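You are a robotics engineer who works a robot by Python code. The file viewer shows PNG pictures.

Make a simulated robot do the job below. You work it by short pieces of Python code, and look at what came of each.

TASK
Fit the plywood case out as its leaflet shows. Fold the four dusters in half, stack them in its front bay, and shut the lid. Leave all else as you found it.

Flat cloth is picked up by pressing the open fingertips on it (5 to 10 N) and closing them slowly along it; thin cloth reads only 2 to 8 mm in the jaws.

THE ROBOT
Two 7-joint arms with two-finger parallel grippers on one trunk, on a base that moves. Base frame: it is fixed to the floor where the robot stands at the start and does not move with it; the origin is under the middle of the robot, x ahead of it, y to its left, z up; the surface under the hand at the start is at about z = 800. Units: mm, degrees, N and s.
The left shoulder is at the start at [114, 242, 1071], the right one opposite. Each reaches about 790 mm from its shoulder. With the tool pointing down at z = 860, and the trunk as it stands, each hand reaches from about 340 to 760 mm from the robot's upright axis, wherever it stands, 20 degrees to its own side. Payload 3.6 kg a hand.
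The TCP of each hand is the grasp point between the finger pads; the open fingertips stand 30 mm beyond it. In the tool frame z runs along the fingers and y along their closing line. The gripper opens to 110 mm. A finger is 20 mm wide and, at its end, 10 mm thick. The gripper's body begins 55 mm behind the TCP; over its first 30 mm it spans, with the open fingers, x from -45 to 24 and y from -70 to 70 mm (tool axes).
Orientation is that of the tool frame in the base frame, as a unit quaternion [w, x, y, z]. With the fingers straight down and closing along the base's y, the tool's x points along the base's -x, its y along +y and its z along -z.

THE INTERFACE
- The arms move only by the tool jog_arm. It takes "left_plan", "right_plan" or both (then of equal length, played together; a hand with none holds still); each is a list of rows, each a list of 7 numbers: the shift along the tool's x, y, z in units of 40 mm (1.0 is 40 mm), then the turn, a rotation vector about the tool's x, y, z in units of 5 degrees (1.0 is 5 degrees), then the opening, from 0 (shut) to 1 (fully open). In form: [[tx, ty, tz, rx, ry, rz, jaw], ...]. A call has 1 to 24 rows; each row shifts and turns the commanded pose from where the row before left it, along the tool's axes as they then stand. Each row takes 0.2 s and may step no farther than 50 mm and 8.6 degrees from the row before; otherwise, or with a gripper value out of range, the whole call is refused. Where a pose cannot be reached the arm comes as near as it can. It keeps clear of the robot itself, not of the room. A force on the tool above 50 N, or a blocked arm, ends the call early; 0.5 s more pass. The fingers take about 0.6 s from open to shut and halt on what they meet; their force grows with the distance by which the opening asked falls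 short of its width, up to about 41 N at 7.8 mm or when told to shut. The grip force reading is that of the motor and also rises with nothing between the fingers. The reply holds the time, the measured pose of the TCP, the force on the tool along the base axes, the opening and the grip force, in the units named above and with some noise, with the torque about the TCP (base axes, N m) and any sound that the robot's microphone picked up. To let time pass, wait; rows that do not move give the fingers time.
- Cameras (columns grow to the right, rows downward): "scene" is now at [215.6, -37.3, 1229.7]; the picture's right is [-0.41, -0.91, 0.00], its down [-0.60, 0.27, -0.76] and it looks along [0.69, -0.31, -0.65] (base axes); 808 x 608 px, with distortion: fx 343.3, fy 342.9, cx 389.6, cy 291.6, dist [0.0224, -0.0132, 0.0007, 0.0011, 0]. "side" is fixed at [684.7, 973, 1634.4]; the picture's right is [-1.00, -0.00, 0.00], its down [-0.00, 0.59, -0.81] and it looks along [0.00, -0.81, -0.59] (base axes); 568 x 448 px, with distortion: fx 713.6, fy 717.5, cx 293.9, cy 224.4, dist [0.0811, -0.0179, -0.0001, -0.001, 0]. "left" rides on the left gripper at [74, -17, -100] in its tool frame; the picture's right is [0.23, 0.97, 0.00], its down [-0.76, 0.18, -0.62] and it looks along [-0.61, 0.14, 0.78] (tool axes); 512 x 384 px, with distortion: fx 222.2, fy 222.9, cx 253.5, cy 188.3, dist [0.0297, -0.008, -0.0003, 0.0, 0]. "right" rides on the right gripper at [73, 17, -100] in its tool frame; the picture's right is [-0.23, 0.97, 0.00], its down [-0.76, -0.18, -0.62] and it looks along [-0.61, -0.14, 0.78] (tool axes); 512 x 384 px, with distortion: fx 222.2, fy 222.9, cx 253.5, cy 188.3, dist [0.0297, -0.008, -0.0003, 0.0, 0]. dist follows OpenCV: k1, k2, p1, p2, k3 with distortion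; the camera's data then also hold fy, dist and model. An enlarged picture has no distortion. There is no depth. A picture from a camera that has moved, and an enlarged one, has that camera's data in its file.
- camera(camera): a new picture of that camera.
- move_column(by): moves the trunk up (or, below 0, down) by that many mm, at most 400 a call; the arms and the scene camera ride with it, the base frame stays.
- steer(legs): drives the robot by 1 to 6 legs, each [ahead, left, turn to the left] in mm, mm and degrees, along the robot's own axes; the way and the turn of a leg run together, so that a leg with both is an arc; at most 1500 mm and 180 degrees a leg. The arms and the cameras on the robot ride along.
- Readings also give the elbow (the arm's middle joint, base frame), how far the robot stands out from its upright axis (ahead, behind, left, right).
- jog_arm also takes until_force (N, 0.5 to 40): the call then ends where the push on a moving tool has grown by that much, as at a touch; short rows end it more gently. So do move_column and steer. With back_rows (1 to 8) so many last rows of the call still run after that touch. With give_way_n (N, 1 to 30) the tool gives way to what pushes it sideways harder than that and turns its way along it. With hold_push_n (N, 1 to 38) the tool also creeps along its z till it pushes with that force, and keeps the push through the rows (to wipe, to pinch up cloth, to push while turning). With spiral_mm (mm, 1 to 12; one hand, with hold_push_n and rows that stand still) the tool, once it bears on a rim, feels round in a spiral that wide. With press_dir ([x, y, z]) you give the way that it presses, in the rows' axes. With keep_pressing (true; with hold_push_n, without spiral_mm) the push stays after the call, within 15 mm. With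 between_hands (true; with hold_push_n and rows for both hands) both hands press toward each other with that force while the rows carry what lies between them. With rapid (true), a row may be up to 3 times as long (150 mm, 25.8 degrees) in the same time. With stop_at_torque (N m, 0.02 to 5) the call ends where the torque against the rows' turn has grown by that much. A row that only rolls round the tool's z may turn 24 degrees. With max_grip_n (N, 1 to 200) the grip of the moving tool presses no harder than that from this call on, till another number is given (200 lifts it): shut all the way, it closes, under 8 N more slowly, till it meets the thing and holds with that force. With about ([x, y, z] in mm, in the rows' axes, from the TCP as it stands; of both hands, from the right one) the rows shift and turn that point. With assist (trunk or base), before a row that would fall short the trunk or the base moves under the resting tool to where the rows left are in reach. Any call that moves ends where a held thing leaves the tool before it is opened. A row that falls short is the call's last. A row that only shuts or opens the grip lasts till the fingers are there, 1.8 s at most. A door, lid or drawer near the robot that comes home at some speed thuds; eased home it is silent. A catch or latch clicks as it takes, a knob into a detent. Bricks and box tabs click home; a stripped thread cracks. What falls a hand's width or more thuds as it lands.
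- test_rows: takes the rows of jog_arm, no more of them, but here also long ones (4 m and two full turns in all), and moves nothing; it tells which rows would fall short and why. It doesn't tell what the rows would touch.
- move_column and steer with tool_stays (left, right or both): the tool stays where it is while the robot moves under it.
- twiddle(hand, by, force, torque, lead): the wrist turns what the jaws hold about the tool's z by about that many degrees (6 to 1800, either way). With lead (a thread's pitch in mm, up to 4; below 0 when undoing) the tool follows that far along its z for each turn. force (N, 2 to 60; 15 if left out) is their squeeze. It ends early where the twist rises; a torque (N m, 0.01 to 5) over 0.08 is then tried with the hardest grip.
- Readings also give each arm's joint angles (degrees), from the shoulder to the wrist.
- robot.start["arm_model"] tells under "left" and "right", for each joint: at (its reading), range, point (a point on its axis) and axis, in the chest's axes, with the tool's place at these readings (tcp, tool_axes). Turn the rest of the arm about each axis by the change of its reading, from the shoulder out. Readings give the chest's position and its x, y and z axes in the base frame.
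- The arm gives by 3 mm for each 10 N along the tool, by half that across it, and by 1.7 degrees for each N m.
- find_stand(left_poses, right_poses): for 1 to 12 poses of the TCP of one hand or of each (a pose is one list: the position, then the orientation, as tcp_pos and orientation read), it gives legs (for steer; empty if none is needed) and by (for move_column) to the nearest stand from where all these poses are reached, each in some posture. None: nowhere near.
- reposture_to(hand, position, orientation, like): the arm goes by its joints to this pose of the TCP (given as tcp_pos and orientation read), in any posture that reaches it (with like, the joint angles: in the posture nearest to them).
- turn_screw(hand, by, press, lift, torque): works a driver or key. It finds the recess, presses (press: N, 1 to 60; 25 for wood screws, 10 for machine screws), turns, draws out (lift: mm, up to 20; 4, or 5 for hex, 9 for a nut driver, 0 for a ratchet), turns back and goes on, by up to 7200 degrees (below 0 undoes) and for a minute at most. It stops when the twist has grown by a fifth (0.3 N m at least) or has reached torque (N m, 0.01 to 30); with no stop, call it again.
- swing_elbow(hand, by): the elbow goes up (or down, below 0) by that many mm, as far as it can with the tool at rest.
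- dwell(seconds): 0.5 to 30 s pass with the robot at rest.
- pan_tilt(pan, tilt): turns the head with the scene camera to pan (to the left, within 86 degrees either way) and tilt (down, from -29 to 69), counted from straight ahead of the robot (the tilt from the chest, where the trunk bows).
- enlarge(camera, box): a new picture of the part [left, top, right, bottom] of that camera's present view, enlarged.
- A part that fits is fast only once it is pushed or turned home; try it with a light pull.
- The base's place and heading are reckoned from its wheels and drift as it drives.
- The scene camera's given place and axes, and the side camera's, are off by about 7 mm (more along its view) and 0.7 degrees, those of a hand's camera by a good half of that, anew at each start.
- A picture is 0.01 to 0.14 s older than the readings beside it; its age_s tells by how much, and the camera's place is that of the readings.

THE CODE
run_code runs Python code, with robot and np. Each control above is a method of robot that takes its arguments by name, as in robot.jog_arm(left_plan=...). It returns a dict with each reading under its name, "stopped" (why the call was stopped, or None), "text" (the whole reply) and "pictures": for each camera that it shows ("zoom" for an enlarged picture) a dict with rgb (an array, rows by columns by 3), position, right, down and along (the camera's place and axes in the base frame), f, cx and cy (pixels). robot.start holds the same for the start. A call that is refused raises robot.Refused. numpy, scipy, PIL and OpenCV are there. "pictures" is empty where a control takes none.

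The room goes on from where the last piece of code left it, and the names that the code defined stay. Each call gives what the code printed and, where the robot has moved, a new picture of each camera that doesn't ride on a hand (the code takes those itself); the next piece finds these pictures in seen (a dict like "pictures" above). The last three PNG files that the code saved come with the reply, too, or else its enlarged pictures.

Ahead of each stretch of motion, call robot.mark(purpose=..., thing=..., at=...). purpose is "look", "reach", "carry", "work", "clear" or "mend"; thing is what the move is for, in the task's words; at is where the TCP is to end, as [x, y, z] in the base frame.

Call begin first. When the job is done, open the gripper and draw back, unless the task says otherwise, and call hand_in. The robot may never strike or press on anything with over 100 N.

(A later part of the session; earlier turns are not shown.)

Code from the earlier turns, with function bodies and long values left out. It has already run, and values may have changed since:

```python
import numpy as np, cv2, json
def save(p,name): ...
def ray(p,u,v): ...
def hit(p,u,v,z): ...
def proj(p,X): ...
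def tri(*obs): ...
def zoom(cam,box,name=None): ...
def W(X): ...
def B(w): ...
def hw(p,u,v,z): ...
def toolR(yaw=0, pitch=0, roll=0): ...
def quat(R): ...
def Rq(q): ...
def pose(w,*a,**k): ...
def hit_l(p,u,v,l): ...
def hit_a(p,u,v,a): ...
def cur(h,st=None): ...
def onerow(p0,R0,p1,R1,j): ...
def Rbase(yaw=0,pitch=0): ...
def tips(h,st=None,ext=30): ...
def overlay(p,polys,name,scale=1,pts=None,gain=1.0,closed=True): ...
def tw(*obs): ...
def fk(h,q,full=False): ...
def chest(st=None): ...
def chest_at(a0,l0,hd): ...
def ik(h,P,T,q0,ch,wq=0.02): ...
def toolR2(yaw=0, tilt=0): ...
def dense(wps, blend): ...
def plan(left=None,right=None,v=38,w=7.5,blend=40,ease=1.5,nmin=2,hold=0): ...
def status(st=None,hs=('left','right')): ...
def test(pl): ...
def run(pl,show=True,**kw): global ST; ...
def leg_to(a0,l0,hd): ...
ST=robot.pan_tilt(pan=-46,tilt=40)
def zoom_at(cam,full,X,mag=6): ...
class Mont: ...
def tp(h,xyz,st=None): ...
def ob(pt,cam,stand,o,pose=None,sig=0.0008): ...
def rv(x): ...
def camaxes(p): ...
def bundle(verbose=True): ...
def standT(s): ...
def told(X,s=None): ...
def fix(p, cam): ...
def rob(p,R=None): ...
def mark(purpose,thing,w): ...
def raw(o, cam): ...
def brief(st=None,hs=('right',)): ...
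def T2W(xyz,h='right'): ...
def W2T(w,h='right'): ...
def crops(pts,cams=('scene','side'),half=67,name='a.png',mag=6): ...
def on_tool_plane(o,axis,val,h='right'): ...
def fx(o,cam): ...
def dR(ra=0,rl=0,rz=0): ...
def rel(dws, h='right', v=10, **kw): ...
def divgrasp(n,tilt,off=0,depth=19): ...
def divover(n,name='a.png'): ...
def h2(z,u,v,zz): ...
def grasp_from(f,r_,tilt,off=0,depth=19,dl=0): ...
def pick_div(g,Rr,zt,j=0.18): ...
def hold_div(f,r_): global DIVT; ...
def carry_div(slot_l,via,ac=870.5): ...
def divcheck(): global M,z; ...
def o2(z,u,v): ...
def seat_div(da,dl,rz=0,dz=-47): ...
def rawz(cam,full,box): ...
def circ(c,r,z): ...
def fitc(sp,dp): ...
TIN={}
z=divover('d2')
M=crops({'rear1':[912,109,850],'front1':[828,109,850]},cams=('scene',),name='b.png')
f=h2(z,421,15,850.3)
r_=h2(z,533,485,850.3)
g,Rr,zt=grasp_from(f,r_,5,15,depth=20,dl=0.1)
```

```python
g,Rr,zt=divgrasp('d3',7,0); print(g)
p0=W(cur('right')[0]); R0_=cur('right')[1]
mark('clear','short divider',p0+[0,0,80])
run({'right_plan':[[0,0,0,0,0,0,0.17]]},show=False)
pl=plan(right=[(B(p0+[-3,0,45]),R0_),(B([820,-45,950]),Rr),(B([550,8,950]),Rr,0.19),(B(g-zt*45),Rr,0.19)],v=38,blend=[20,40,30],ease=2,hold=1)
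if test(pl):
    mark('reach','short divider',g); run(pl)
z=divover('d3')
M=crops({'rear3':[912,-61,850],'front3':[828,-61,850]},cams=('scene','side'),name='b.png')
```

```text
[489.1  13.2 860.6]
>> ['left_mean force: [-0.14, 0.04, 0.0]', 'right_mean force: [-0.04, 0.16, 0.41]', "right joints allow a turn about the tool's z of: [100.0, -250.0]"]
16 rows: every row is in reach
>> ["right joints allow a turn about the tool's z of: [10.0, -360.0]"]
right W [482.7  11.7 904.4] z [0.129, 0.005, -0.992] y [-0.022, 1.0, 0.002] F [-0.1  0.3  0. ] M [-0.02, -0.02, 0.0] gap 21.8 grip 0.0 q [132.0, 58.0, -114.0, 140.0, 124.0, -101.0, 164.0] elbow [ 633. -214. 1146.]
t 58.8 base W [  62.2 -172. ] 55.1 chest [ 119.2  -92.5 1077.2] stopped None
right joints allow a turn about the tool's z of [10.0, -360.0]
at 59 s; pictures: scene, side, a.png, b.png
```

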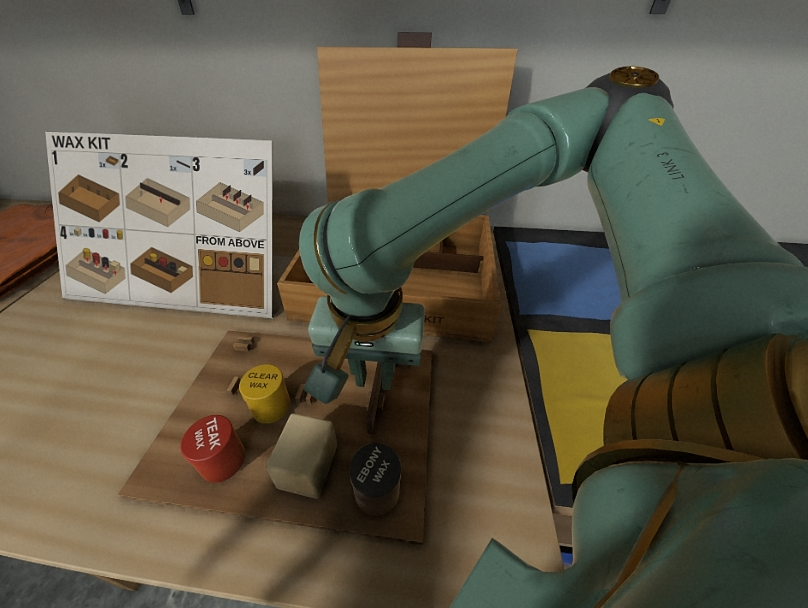

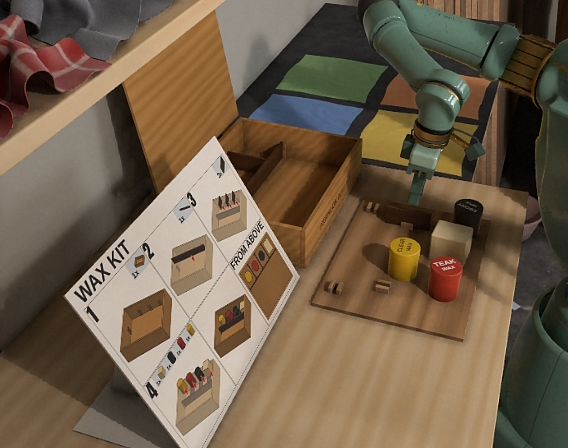

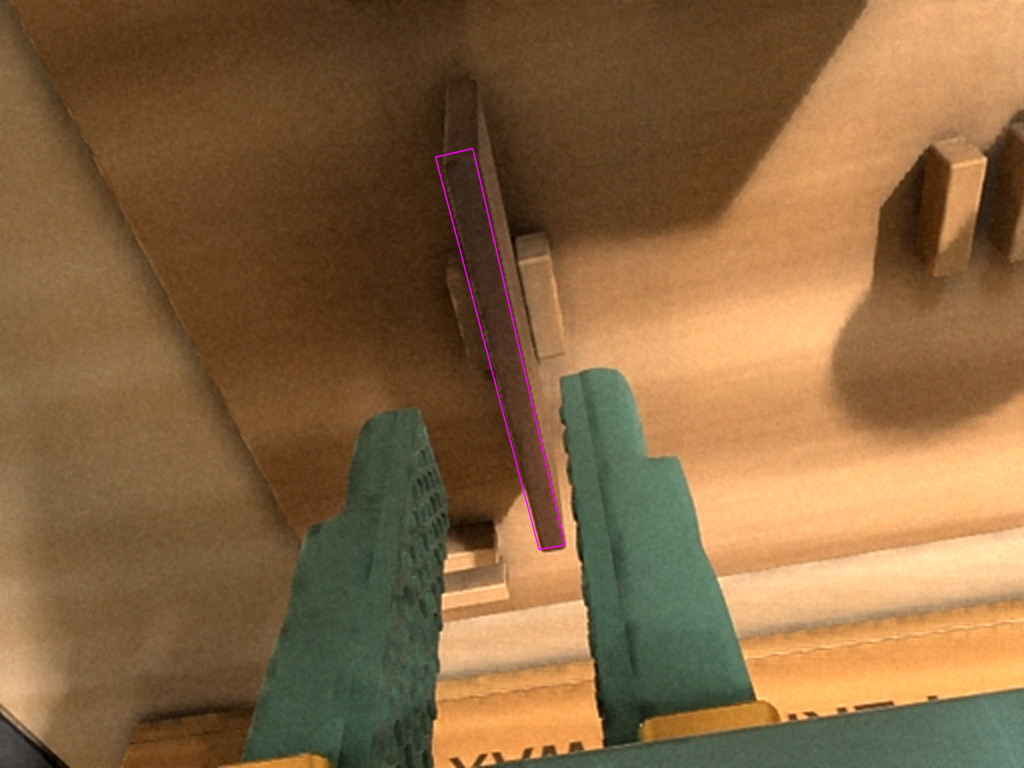

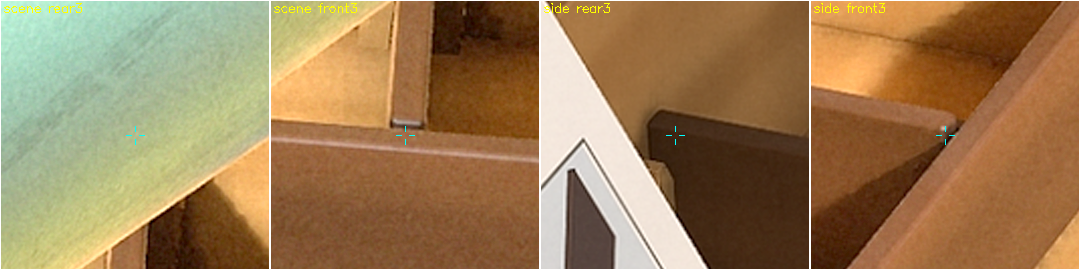

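```python
f=h2(z,462,157,850.3); r_=h2(z,553,550,850.3); print(f,r_,h2(z,461,81,811.5))
g,Rr,zt=grasp_from(f,r_,7,0,depth=20,dl=0.1); print(g)
pick_div(g,Rr,zt,0.17)
if 3.5<ST['right_finger_gap']<7 and np.linalg.norm(ST['right_contact_force'])<5:
    hold_div(f,r_); t=carry_div(24.6,18,871.8); divcheck()
```

```text
[449.   13.4 850.3] [537.8  14.6 850.3] [449.5  13.4 811.5]
yaw 0.7742201649280623
[489.7  14.1 860.1]
>> ['left_mean force: [-0.07, 0.06, 0.07]', 'right_mean force: [-0.06, 0.23, -0.04]', "right joints allow a turn about the tool's z of: [10.0, -360.0]"]
right W [490.   14.6 860.6] z [0.118, 0.0, -0.993] y [-0.016, 1.0, -0.002] F [ 0.1  0.  -0.1] M [-0.01, 0.02, 0.0] gap 4.7 grip 40.9 q [124.0, 58.0, -116.0, 138.0, 113.0, -97.0, 163.0] elbow [ 638. -209. 1120.]
t 61.1 base W [  62.2 -172. ] 55.1 chest [ 119.3  -92.4 1077.2] stopped None
left_mean force [-0.07, 0.06, 0.07]
right_mean force [-0.06, 0.23, -0.04]
right joints allow a turn about the tool's z of [10.0, -360.0]
20 rows: every row is in reach
>> ["right joints allow a turn about the tool's z of: [100.0, -260.0]"]
right W [867.8  25.7 906.6] z [0.115, 0.003, -0.993] y [-0.006, 1.0, 0.003] F [-5.4 -0.5  2.1] M [-0.06, -0.03, -0.05] gap 4.7 grip 40.5 q [115.0, 53.0, -105.0, 49.0, 126.0, -101.0, 81.0] elbow [ 638. -177. 1099.]
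t 65.3 base W [  62.1 -172.1] 55.1 chest [ 118.7  -92.3 1077. ] stopped None
right joints allow a turn about the tool's z of [100.0, -260.0]
at 65 s; pictures: scene, side, a.png, b.png
```

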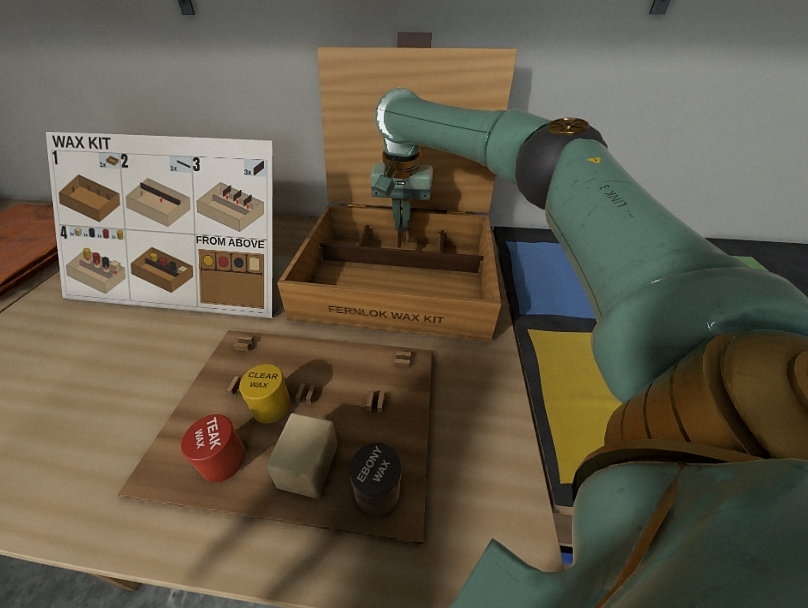

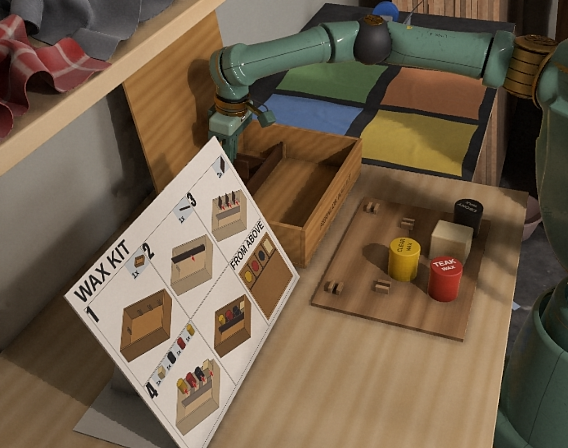

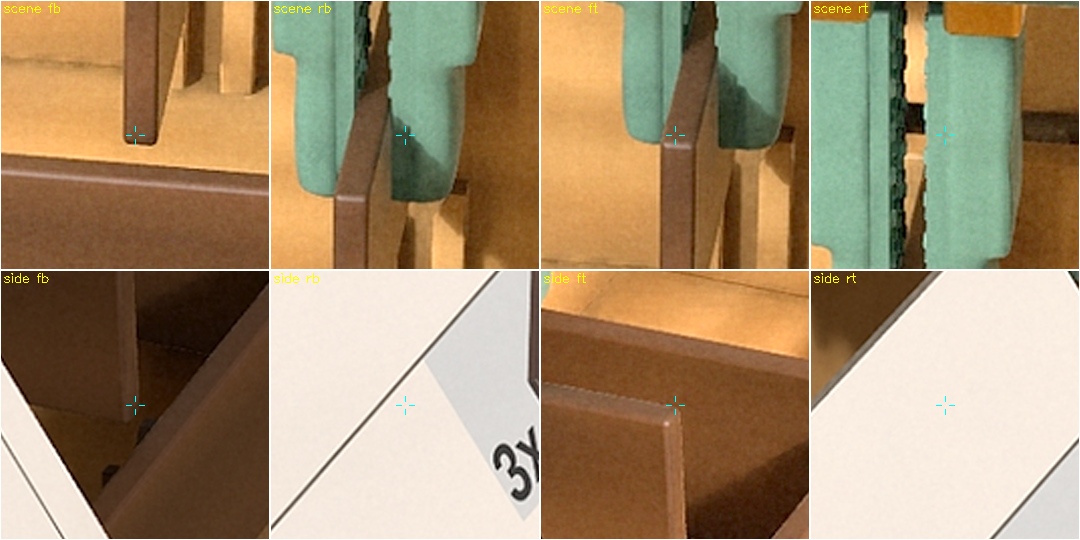

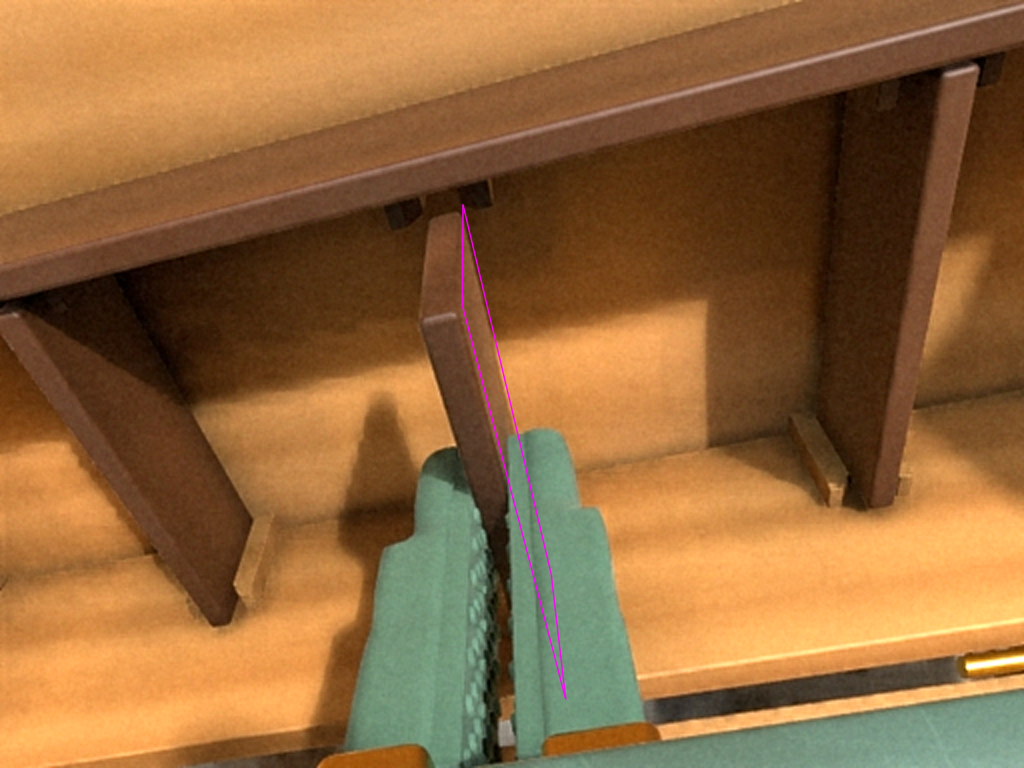

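```python
a_,e=tw(M(140,145),M(131,414)); print('fb',a_,e,'ft',tw(M(677,146),M(673,413)),T2W(DIVT['fb']),T2W(DIVT['rb']))
r1,r2=h2(z,395,228,848.3),h2(z,488,205,848.3); fbh=h2(z,445,214,856)
print('hand: rail ribs',r1,r2,'fb',fbh,'rear ends',h2(z,221,624,853),h2(z,880,506,853))
dl=(r1[1]+r2[1])/2-fbh[1]; print(dl)
assert abs(dl)<2.5
seat_div(-1.7,dl-0.3,rz=-0.2)
divcheck()
```

```text
fb [827.9  24.9 854.8] [0.1, 0.1] ft (array([827.4,  25.1, 894.3]), [0.2, 0.2]) [826.7  25.6 857.4] [915.5  26.1 857.2]
hand: rail ribs [830.6  14.8 848.3] [830.6  32.3 848.3] fb [827.9  25.1 856. ] rear ends [916.5 -61.7 853. ] [916.6 109.9 853. ]
-1.5500000000000043
>> ["right joints allow a turn about the tool's z of: [100.0, -250.0]", "stopped in row 14 (right hand): the force on the tool changed by as much as was asked; the commanded pose now lies on the row's line, as far along as the tool got"]
STOPPED stopped in row 14 (right hand): the force on the tool changed by as much as was asked; the commanded pose now lies on the row's line, as far along as the tool got
right W [867.2  23.9 865.9] z [0.117, 0.001, -0.993] y [0.002, 1.0, 0.001] F [ 0.3 -0.1  2.3] M [-0.02, 0.03, 0.01] gap 4.7 grip 41.3 q [110.0, 54.0, -104.0, 50.0, 122.0, -95.0, 80.0] elbow [ 640. -180. 1082.]
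t 68.8 base W [  62.2 -172. ] 55.1 chest [ 119.3  -92.3 1076.8] stopped stopped in row 14 (right hand): the force on the tool changed by as much as was asked; the commanded pose now lies on the row's line, as far along as the tool got
right joints allow a turn about the tool's z of [100.0, -250.0]
stopped in row 14 (right hand) the force on the tool changed by as much as was asked; the commanded pose now lies on the row's line, as far along as the tool got
went [ -0.6  -1.7 -40.7]
at 69 s; pictures: scene, side, a.png, b.png
```

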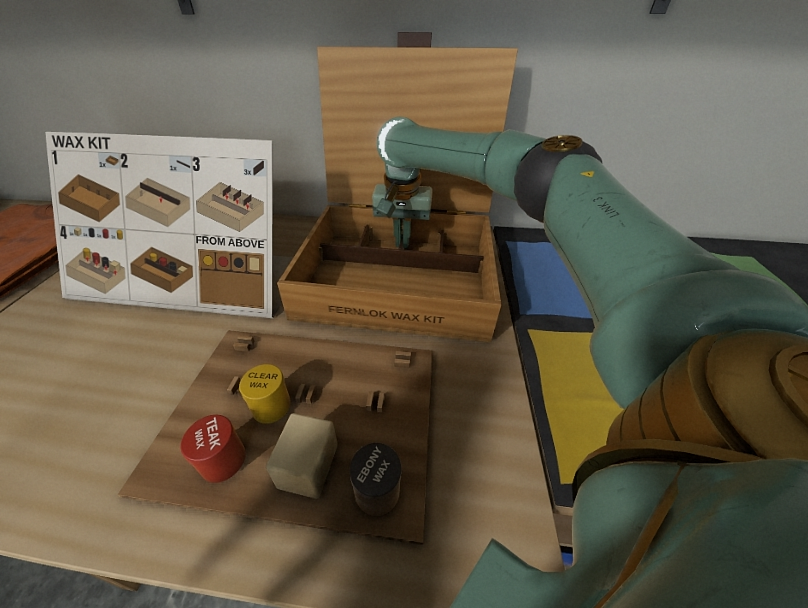

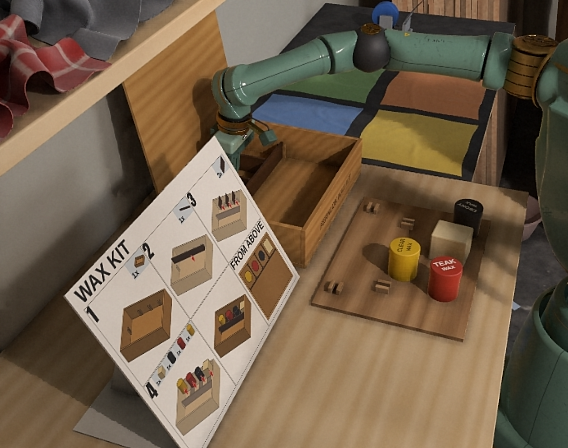

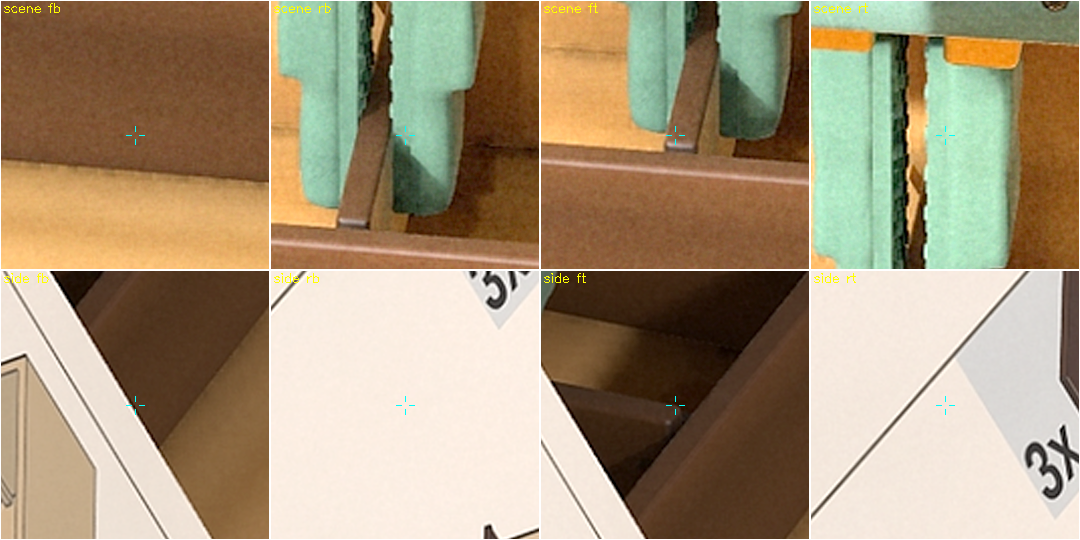

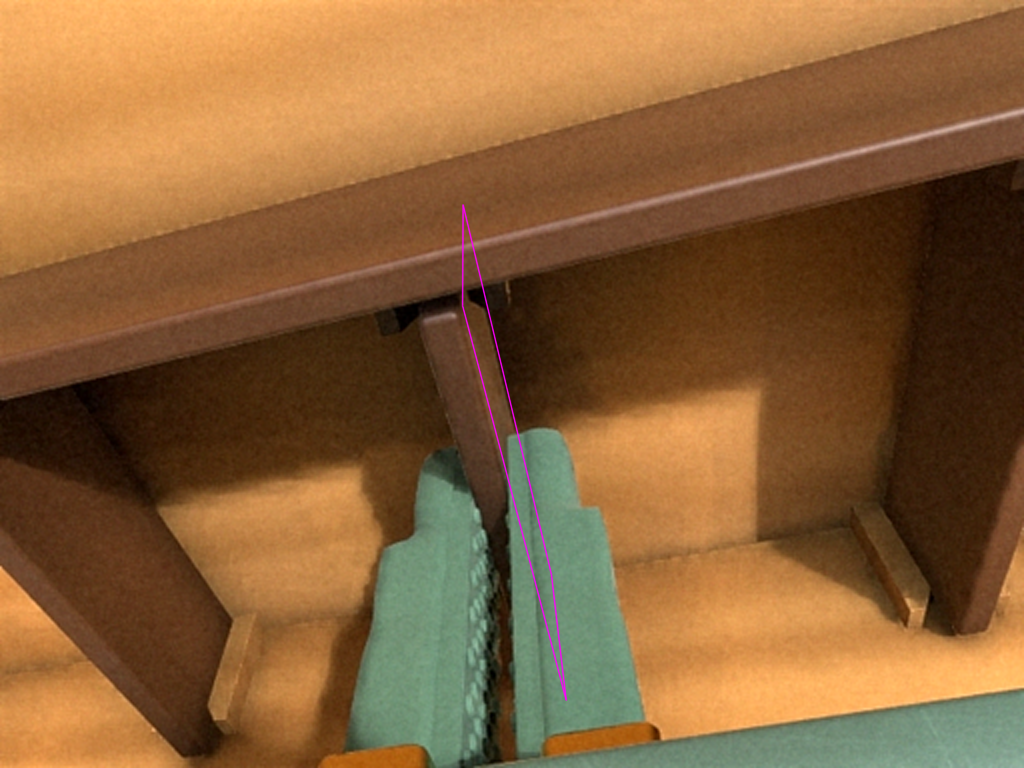

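```python
def tingrasp(c,top,yaw,tilt,depth=20):
    R=toolR2(yaw,tilt); zt=W(R[:,2]); cross=np.array([c[0],c[1],top-depth/2]); tip=cross+zt*(depth/2)/(-zt[2])
    return tip-30*zt,R,zt
g,Rr,zt=tingrasp(TIN['clear'][:2]+[0.7,1.0],869,40,22); print(g)
p0=W(cur('right')[0]); R0_=cur('right')[1]
mark('clear','short divider',p0+[0,0,80])
run({'right_plan':[[0,0,0,0,0,0,0.17]]},show=False)
pl=plan(right=[(B(p0+[-3,0,45]),R0_),(B([800,35,950]),toolR2(6,9),0.3),(B([520,125,955]),Rr,0.67),(B(g-zt*42),Rr,0.67)],v=38,blend=[20,40,40],ease=2,hold=1)
if test(pl):
    mark('reach','yellow tin',g); run(pl)
def tinover(c,top,name='a.png'):
    z=fix(zoom('right',[130,40,390,240]),'right'); overlay(z,[circ(c,26.7,top)],name,2,gain=1.4); return z
z=tinover(TIN['clear'][:2]+[0.7,1.0],869)
zoom('scene',[300,190,510,300],'b.png');
```

```text
[462.6 151.  876.8]
>> ['left_mean force: [-0.2, 0.07, 0.01]', 'right_mean force: [-0.17, 0.26, 0.51]', "right joints allow a turn about the tool's z of: [100.0, -250.0]"]
17 rows: every row is in reach
>> ["right joints allow a turn about the tool's z of: [40.0, -340.0]"]
right W [449.7 140.6 916. ] z [0.287, 0.241, -0.927] y [-0.642, 0.767, 0.001] F [-0.   0.1 -0.1] M [-0.01, -0.0, 0.0] gap 74.9 grip 0.1 q [124.0, 36.0, -106.0, 128.0, 108.0, -100.0, 139.0] elbow [ 606.  -94. 1153.]
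t 73.3 base W [  62.2 -172. ] 55.1 chest [ 118.5  -93.4 1079.8] stopped None
right joints allow a turn about the tool's z of [40.0, -340.0]
at 73 s; pictures: scene, side, a.png, b.png
```

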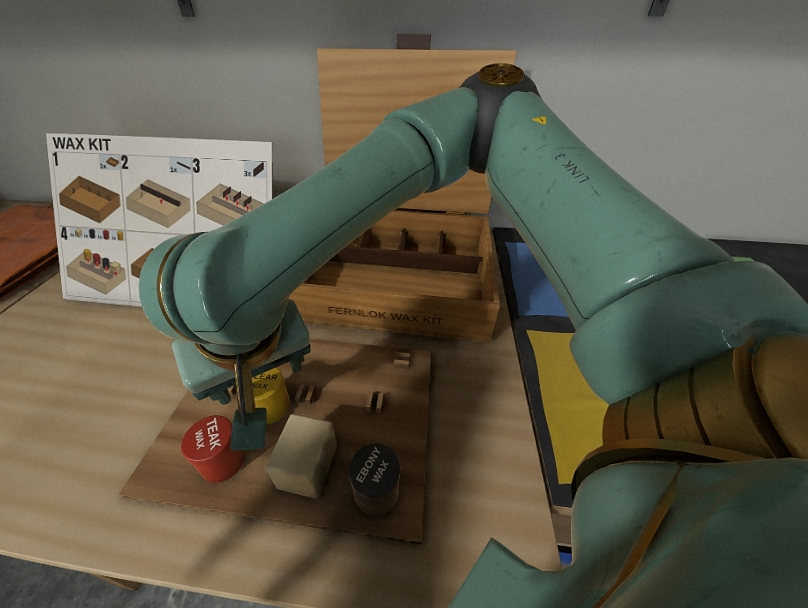

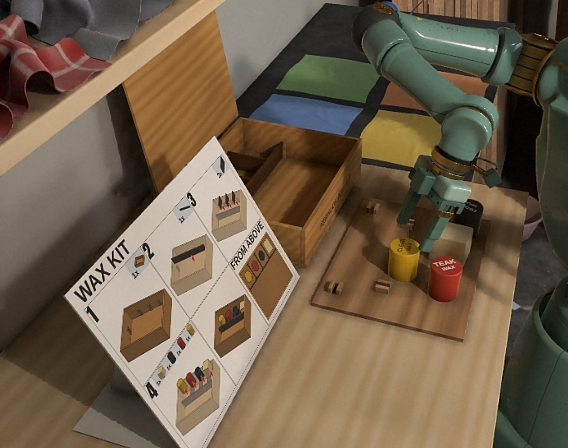

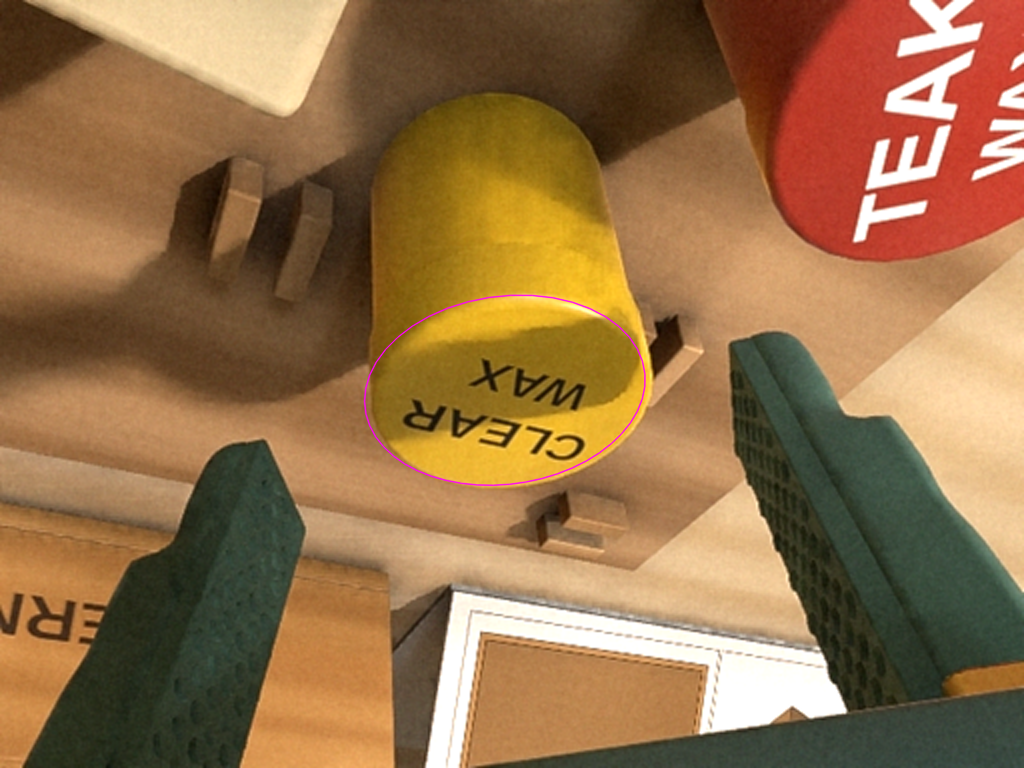

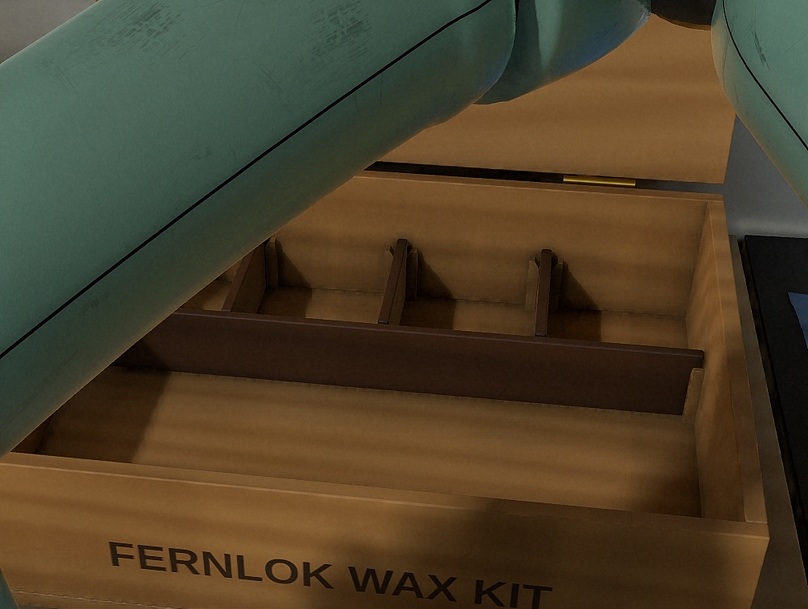

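```python
def pick_tin(g,Rr,zt,j=0.64,F=25):
    pl=plan(right=[(B(g-zt*20),Rr,j),(B(g),Rr,j)],v=18,blend=8)
    pl['right_plan']+=[[0,0,0,0,0,0,0.0],[0,0,0,0,0,0,0.0]]
    run(pl,max_grip_n=F)
def carry_tin(c,tc,thing,Rp=None,stop=16):
    pg,Rg=cur('right'); g=W(pg); Rp=Rg if Rp is None else Rp
    off=W(Rp@Rg.T@(B([c[0],c[1],g[2]])-pg))
    t=np.array([tc[0],tc[1],g[2]+4.5])-off; top=g[2]+97
    mark('carry',thing,t)
    mid=g+(t-g)*0.2
    pl=plan(right=[(B(g+[0,0,62]),Rg),(B([mid[0],mid[1],top]),Rp),(B([t[0]-50,t[1],top]),Rp),(B(t+[-2,0,62]),Rp),(B(t+[0,0,stop]),Rp)],v=32,blend=[25,40,30,15],ease=3,hold=1)
    if test(pl): run(pl)
    return t
c=TIN['clear'][:2]+[0.2,1.7]
g,Rr,zt=tingrasp(c,869,40,22)
pick_tin(g,Rr,zt)
if 48<ST['right_finger_gap']<56:
    t=carry_tin(c,(869.5,150.5),'yellow tin'); print(t)
    z=fix(zoom('right',[100,20,420,260]),'right'); overlay(z,[],'a.png',2,gain=1.4)
    zoom('scene',[300,190,420,280],'b.png')
```

```text
>> ['left_mean force: [-0.19, -0.07, 0.02]', 'right_mean force: [-0.06, 0.15, -0.19]', "right joints allow a turn about the tool's z of: [40.0, -310.0]"]
right W [463.3 152.3 876.4] z [0.287, 0.237, -0.928] y [-0.643, 0.766, -0.003] F [-0.1 -0.   0. ] M [0.01, -0.01, 0.01] gap 52.6 grip 21.8 q [117.0, 36.0, -108.0, 124.0, 100.0, -98.0, 136.0] elbow [ 611.  -89. 1123.]
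t 75.5 base W [  62.2 -172. ] 55.1 chest [ 118.6  -93.2 1079.8] stopped None
left_mean force [-0.19, -0.07, 0.02]
right_mean force [-0.06, 0.15, -0.19]
right joints allow a turn about the tool's z of [40.0, -310.0]
21 rows: every row is in reach
>> ["right joints allow a turn about the tool's z of: [130.0, -210.0]"]
right W [865.2 147.1 897.6] z [0.285, 0.239, -0.928] y [-0.644, 0.765, -0.001] F [-0.1 -0.4 -1.3] M [0.05, -0.01, 0.01] gap 52.6 grip 24.3 q [104.0, 44.0, -89.0, 45.0, 106.0, -82.0, 41.0] elbow [ 627. -123. 1073.]
t 80.0 base W [  62.2 -172. ] 55.1 chest [ 118.7  -93.4 1079.8] stopped None
right joints allow a turn about the tool's z of [130.0, -210.0]
[865.2 146.5 880.9]
at 80 s; pictures: scene, side, a.png, b.png
```

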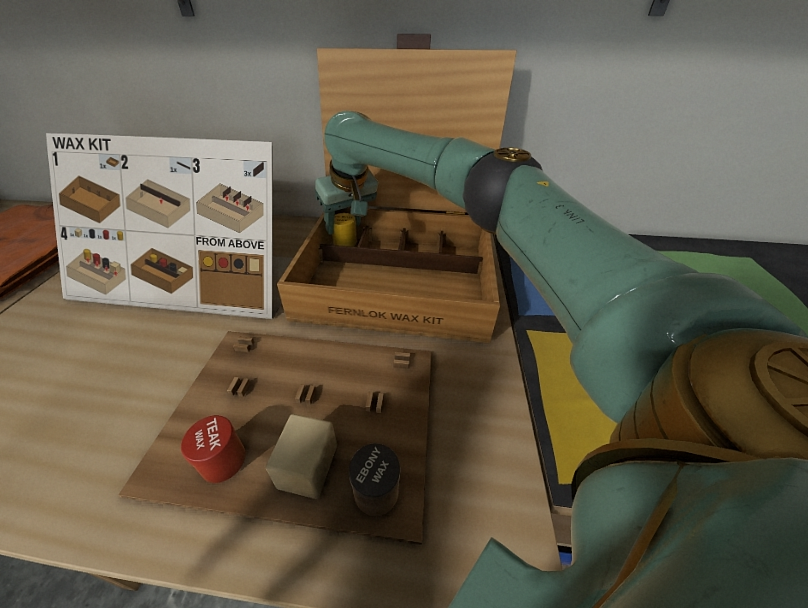

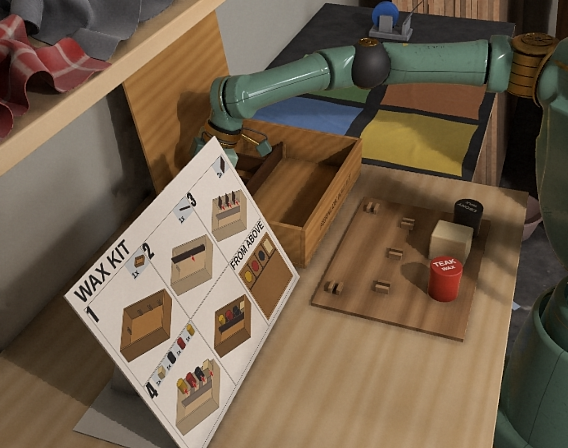

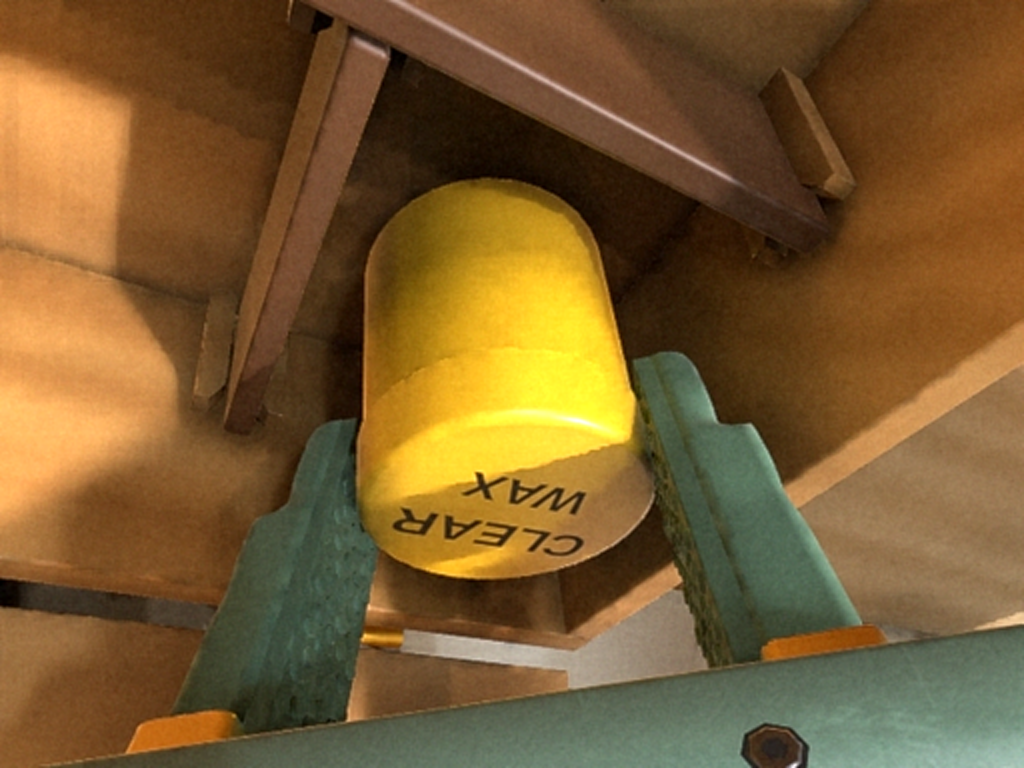

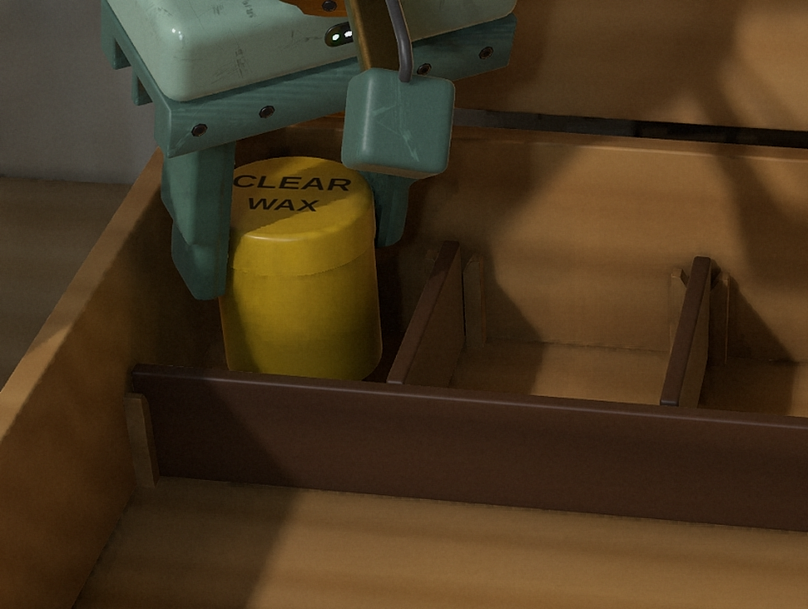

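```python
def set_down(dz=-20,j=0.535,thing='tin'):
    pl=rel([([0,0,dz],None)],v=4,ease=1)
    run(pl,until_force=3)
    p0=W(cur('right')[0]); mark('clear',thing,p0+[0,0,70])
    run({'right_plan':[[0,0,0,0,0,0,j]]},show=False); print('gap',ST['right_finger_gap'],W(ST['right_contact_force']))
set_down(thing='yellow tin')
p0=W(cur('right')[0]); R0_=cur('right')[1]
c=TIN['teak'][:2]+[0.2,1.7]
g,Rr,zt=tingrasp(c,869,40,14)
pl=plan(right=[(B(p0+[-2,-1,48]),R0_),(B([810,145,955]),R0_,0.55),(B([450,165,955]),Rr,0.67),(B(g-zt*42),Rr,0.67)],v=38,blend=[18,40,40],ease=3,hold=1)
if ST['right_finger_gap']>55 and test(pl):
    mark('reach','red tin',g); run(pl)
z=tinover(c,869)
```

```text
>> ["right joints allow a turn about the tool's z of: [130.0, -210.0]", "stopped in row 7 (right hand): the force on the tool changed by as much as was asked; the commanded pose now lies on the row's line, as far along as the tool got"]
STOPPED stopped in row 7 (right hand): the force on the tool changed by as much as was asked; the commanded pose now lies on the row's line, as far along as the tool got
right W [865.  147.7 880.7] z [0.285, 0.239, -0.928] y [-0.644, 0.765, -0.001] F [ 0.   0.  -0.5] M [0.03, -0.01, 0.0] gap 52.6 grip 24.1 q [102.0, 43.0, -88.0, 45.0, 105.0, -80.0, 41.0] elbow [ 627. -122. 1065.]
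t 82.0 base W [  62.2 -172. ] 55.1 chest [ 118.6  -93.3 1079.7] stopped stopped in row 7 (right hand): the force on the tool changed by as much as was asked; the commanded pose now lies on the row's line, as far along as the tool got
right joints allow a turn about the tool's z of [130.0, -210.0]
stopped in row 7 (right hand) the force on the tool changed by as much as was asked; the commanded pose now lies on the row's line, as far along as the tool got
>> ['left_mean force: [-0.25, 0.04, -0.01]', 'right_mean force: [-0.05, 0.17, -0.3]', "right joints allow a turn about the tool's z of: [130.0, -210.0]"]
gap 58.5 [-0.1  0.2 -0.2]
19 rows: every row is in reach
>> ["right joints allow a turn about the tool's z of: [70.0, -340.0]"]
right W [376.4 175.5 918.3] z [0.186, 0.154, -0.97] y [-0.639, 0.769, 0.0] F [0.2 0.2 0. ] M [-0.02, 0.02, 0.0] gap 73.3 grip 0.1 q [122.0, 22.0, -103.0, 117.0, 119.0, -99.0, 141.0] elbow [ 564.  -29. 1160.]
t 86.6 base W [  62.2 -172. ] 55.1 chest [ 118.5  -93.8 1081.2] stopped None
right joints allow a turn about the tool's z of [70.0, -340.0]
at 87 s; pictures: scene, side, a.png
```

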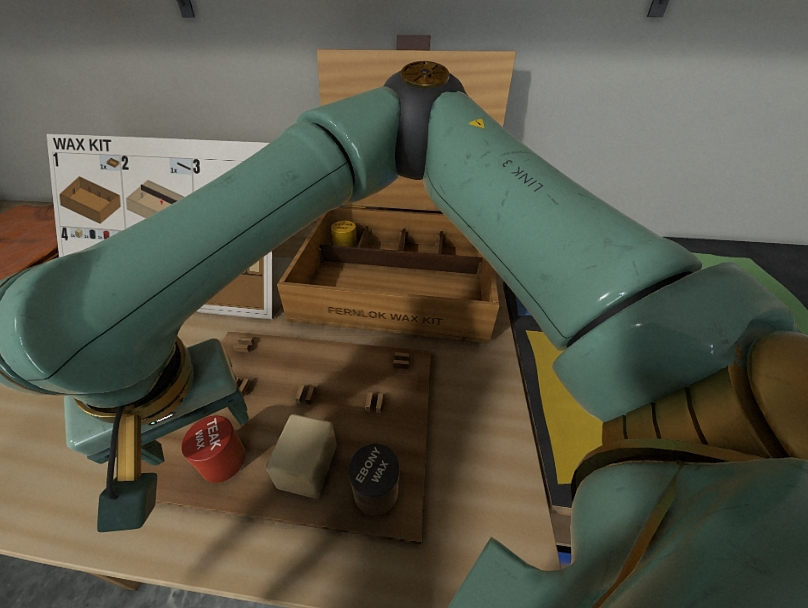

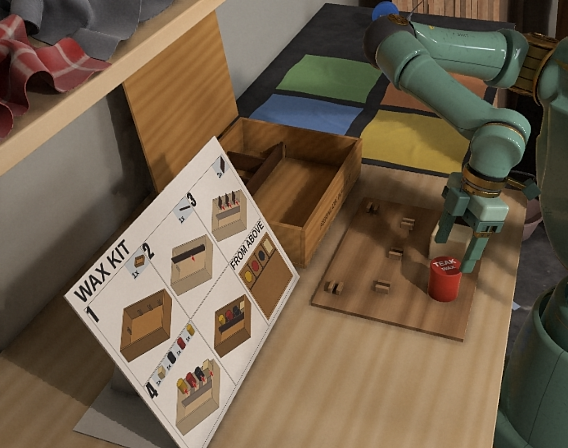

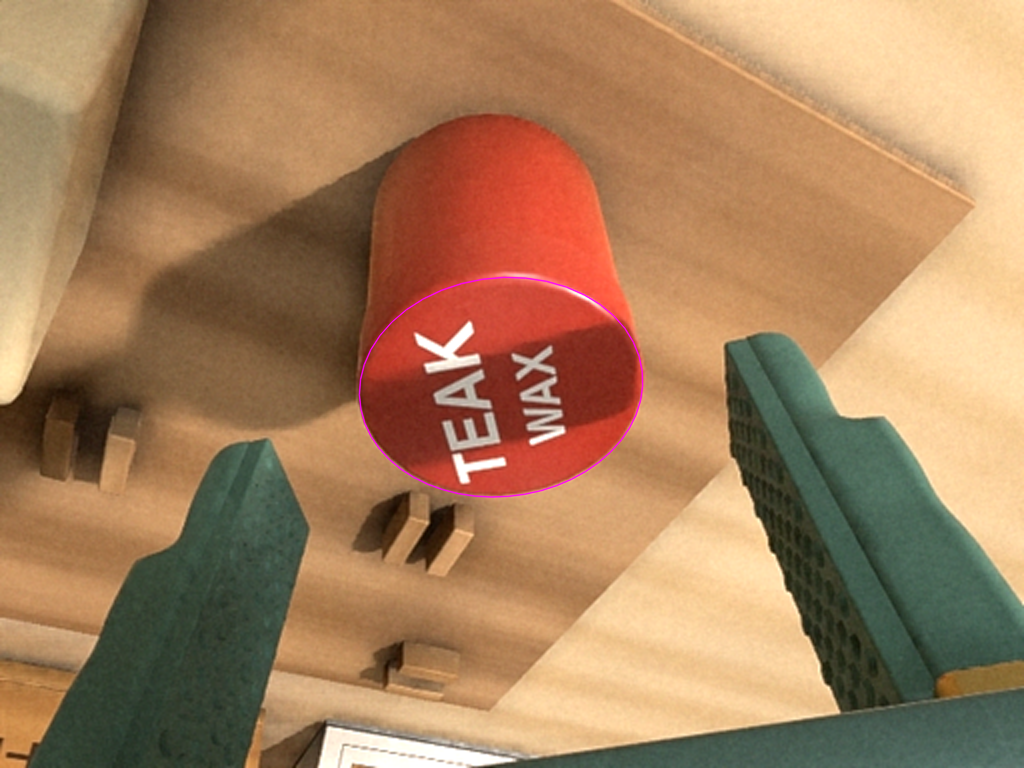

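```python
g,Rr,zt=tingrasp(c+[-0.2,-0.3],869,40,14,19)
pick_tin(g,Rr,zt)
if 48<ST['right_finger_gap']<56:
    t=carry_tin(c,(870.5,65.3),'red tin',stop=10); print(t)
    z=fix(zoom('right',[100,20,420,260]),'right'); overlay(z,[],'a.png',2,gain=1.4)
```

```text
>> ['left_mean force: [-0.15, -0.12, 0.09]', 'right_mean force: [0.0, 0.1, -0.12]', "right joints allow a turn about the tool's z of: [40.0, -340.0]"]
right W [385.6 181.5 879. ] z [0.186, 0.158, -0.97] y [-0.647, 0.763, 0.001] F [-0.   0.1 -0.2] M [0.02, 0.02, 0.0] gap 52.6 grip 21.5 q [117.0, 22.0, -105.0, 116.0, 111.0, -96.0, 139.0] elbow [ 570.  -26. 1131.]
t 89.0 base W [  62.2 -172. ] 55.1 chest [ 118.5  -93.6 1081.2] stopped None
left_mean force [-0.15, -0.12, 0.09]
right_mean force [0.0, 0.1, -0.12]
right joints allow a turn about the tool's z of [40.0, -340.0]
24 rows: every row is in reach
>> ["right joints allow a turn about the tool's z of: [130.0, -210.0]"]
right W [867.1  61.8 894. ] z [0.186, 0.158, -0.97] y [-0.647, 0.763, 0.001] F [-0.   0.3 -1.5] M [-0.04, -0.0, 0.0] gap 52.6 grip 21.4 q [104.0, 55.0, -88.0, 54.0, 113.0, -92.0, 42.0] elbow [ 639. -186. 1074.]
t 94.1 base W [  62.2 -172. ] 55.1 chest [ 118.8  -93.7 1080.9] stopped None
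right joints allow a turn about the tool's z of [130.0, -210.0]
[867.3  62.1 883.5]
at 94 s; pictures: scene, side, a.png
```

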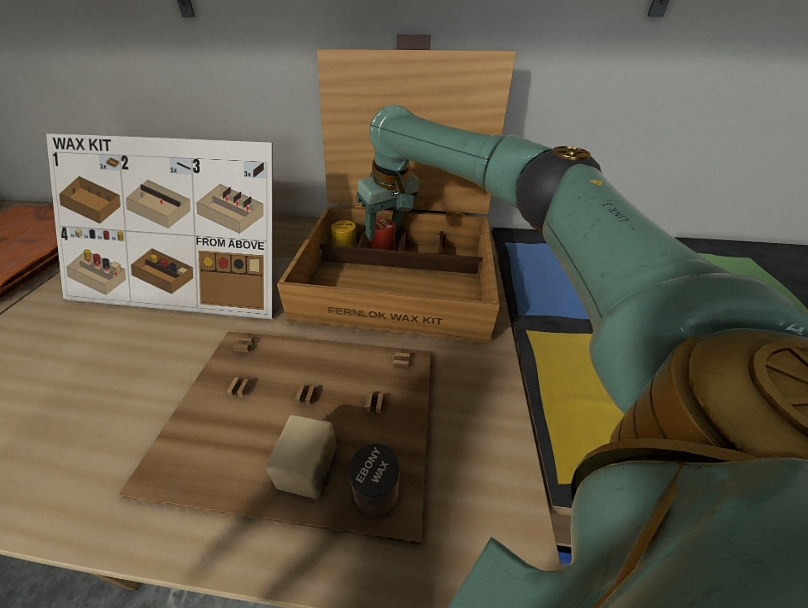

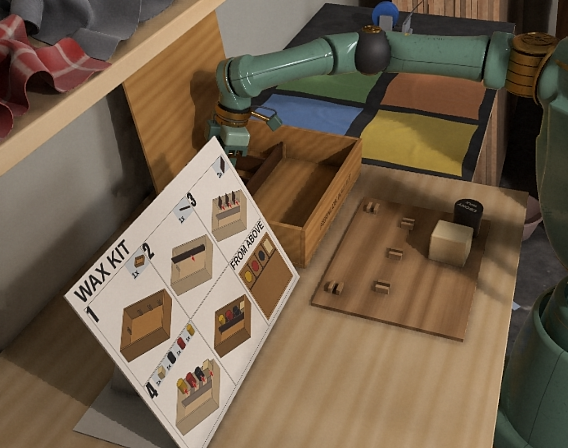

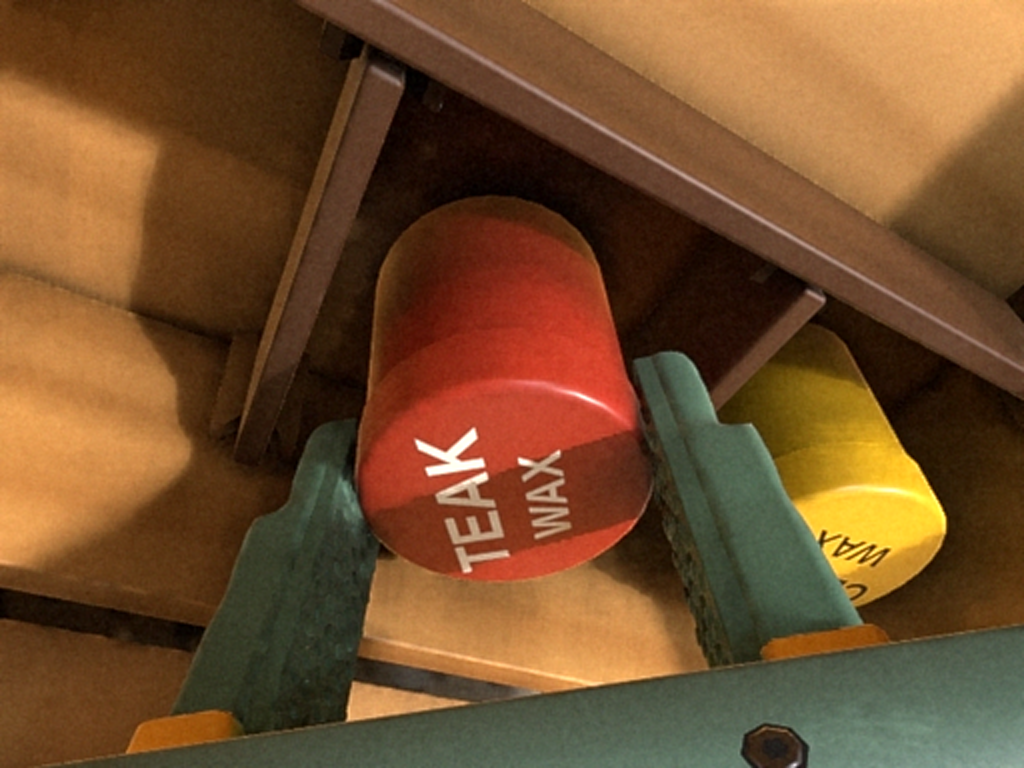

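```python
set_down(-15,thing='red tin')
p0=W(cur('right')[0]); R0_=cur('right')[1]
for stand in [(62,-172,55),(62,-265,55),(75,-275,50)]:
    ch=chest_at(*stand); sh=W(ch[0]+ch[1]@np.array([19.3,-241.5,0.2])); print(stand,sh)
    for n,w,ang in [('ebony',[380,-13,879],(40,14)),('ebony up',[372,-20,940],(40,14)),('bay3',[867,-22,884],(40,14)),('block',[394,77,877],(-3.5,8)),('block up',[394,77,960],(-3.5,8)),('bay4',[867,-104,882],(0,8))]:
        T=toolR2(*ang); wr=W(B(w)-190*T[:,2])
        q,e,el=ik('right',B(w),T,np.array([120,40,-110,100,115,-95,130-ang[0]]),ch); print('  ',n,round(np.linalg.norm(wr-sh)),q.round(0),round(e,1),el.round(0))
```

```text
>> ["right joints allow a turn about the tool's z of: [130.0, -210.0]", "stopped in row 5 (right hand): the force on the tool changed by as much as was asked; the commanded pose now lies on the row's line, as far along as the tool got"]
STOPPED stopped in row 5 (right hand): the force on the tool changed by as much as was asked; the commanded pose now lies on the row's line, as far along as the tool got
right W [867.   61.5 882.7] z [0.186, 0.158, -0.97] y [-0.647, 0.763, 0.001] F [ 0.4  0.  -0.5] M [0.0, 0.04, 0.01] gap 52.6 grip 22.0 q [103.0, 55.0, -88.0, 54.0, 112.0, -91.0, 41.0] elbow [ 639. -186. 1069.]
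t 95.7 base W [  62.2 -172. ] 55.1 chest [ 118.7  -93.7 1080.9] stopped stopped in row 5 (right hand): the force on the tool changed by as much as was asked; the commanded pose now lies on the row's line, as far along as the tool got
right joints allow a turn about the tool's z of [130.0, -210.0]
stopped in row 5 (right hand) the force on the tool changed by as much as was asked; the commanded pose now lies on the row's line, as far along as the tool got
>> ['left_mean force: [-0.21, -0.08, 0.12]', 'right_mean force: [0.23, 0.06, -0.29]', "right joints allow a turn about the tool's z of: [130.0, -210.0]"]
gap 58.5 [ 0.1  0.3 -0.2]
(62, -172, 55) [ 325.6 -216.9 1071.4]
   ebony 176 [ 121.   35. -107.  143.  124. -103.  154.] 47.9 [ 605.  -92. 1137.]
   ebony up 176 [ 135.   36. -101.  143.  141. -103.  151.] 48.2 [ 592. -113. 1199.]
   bay3 533 [ 114.   69. -105.   67.  117.  -86.   38.] 0.0 [ 635. -263. 1087.]
   block 299 [ 145.   21. -131.  132.  120.  -66.  171.] 0.0 [ 539.  -68. 1246.]
   block up 308 [ 147.   29. -117.  130.  138.  -86.  171.] 0.0 [ 559. -112. 1252.]
   bay4 527 [ 118.   75. -108.   69.  118.  -97.   79.] 0.0 [ 628. -299. 1086.]
(62, -265, 55) [ 325.6 -309.9 1071.4]
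   ebony 268 [ 127.   29. -113.  138.  109.  -90.  150.] 0.0 [ 586. -164. 1168.]
   ebony up 266 [ 141.   29. -111.  139.  122.  -87.  145.] 0.0 [ 568. -189. 1229.]
   bay3 568 [ 110.   52. -101.   50.  119.  -86.   39.] 0.0 [ 635. -264. 1084.]
   block 391 [ 125.   19. -114.  110.  124.  -89.  171.] 0.0 [ 555. -118. 1165.]
   block up 398 [ 137.   20. -111.  109.  139.  -94.  167.] 0.0 [ 543. -140. 1221.]
   bay4 555 [ 113.   60. -105.   57.  121.  -96.   81.] 0.0 [ 638. -310. 1089.]
(75, -275, 50) [ 333.7 -342.8 1071.4]
   ebony 301 [ 126.   20. -111.  131.  110.  -88.  147.] 0.0 [ 579. -175. 1171.]
   ebony up 298 [ 139.   20. -108.  132.  123.  -86.  142.] 0.0 [ 562. -198. 1230.]
   bay3 577 [ 109.   41. -100.   45.  119.  -87.   39.] 0.0 [ 637. -266. 1082.]
   block 423 [ 124.   10. -111.  102.  126.  -90.  168.] 0.0 [ 546. -129. 1159.]
   block up 430 [ 135.   10. -109.  100.  140.  -95.  165.] 0.0 [ 533. -149. 1216.]
   bay4 560 [ 112.   50. -103.   55.  121.  -97.   83.] 0.0 [ 646. -317. 1089.]
at 96 s; pictures: scene, side
```

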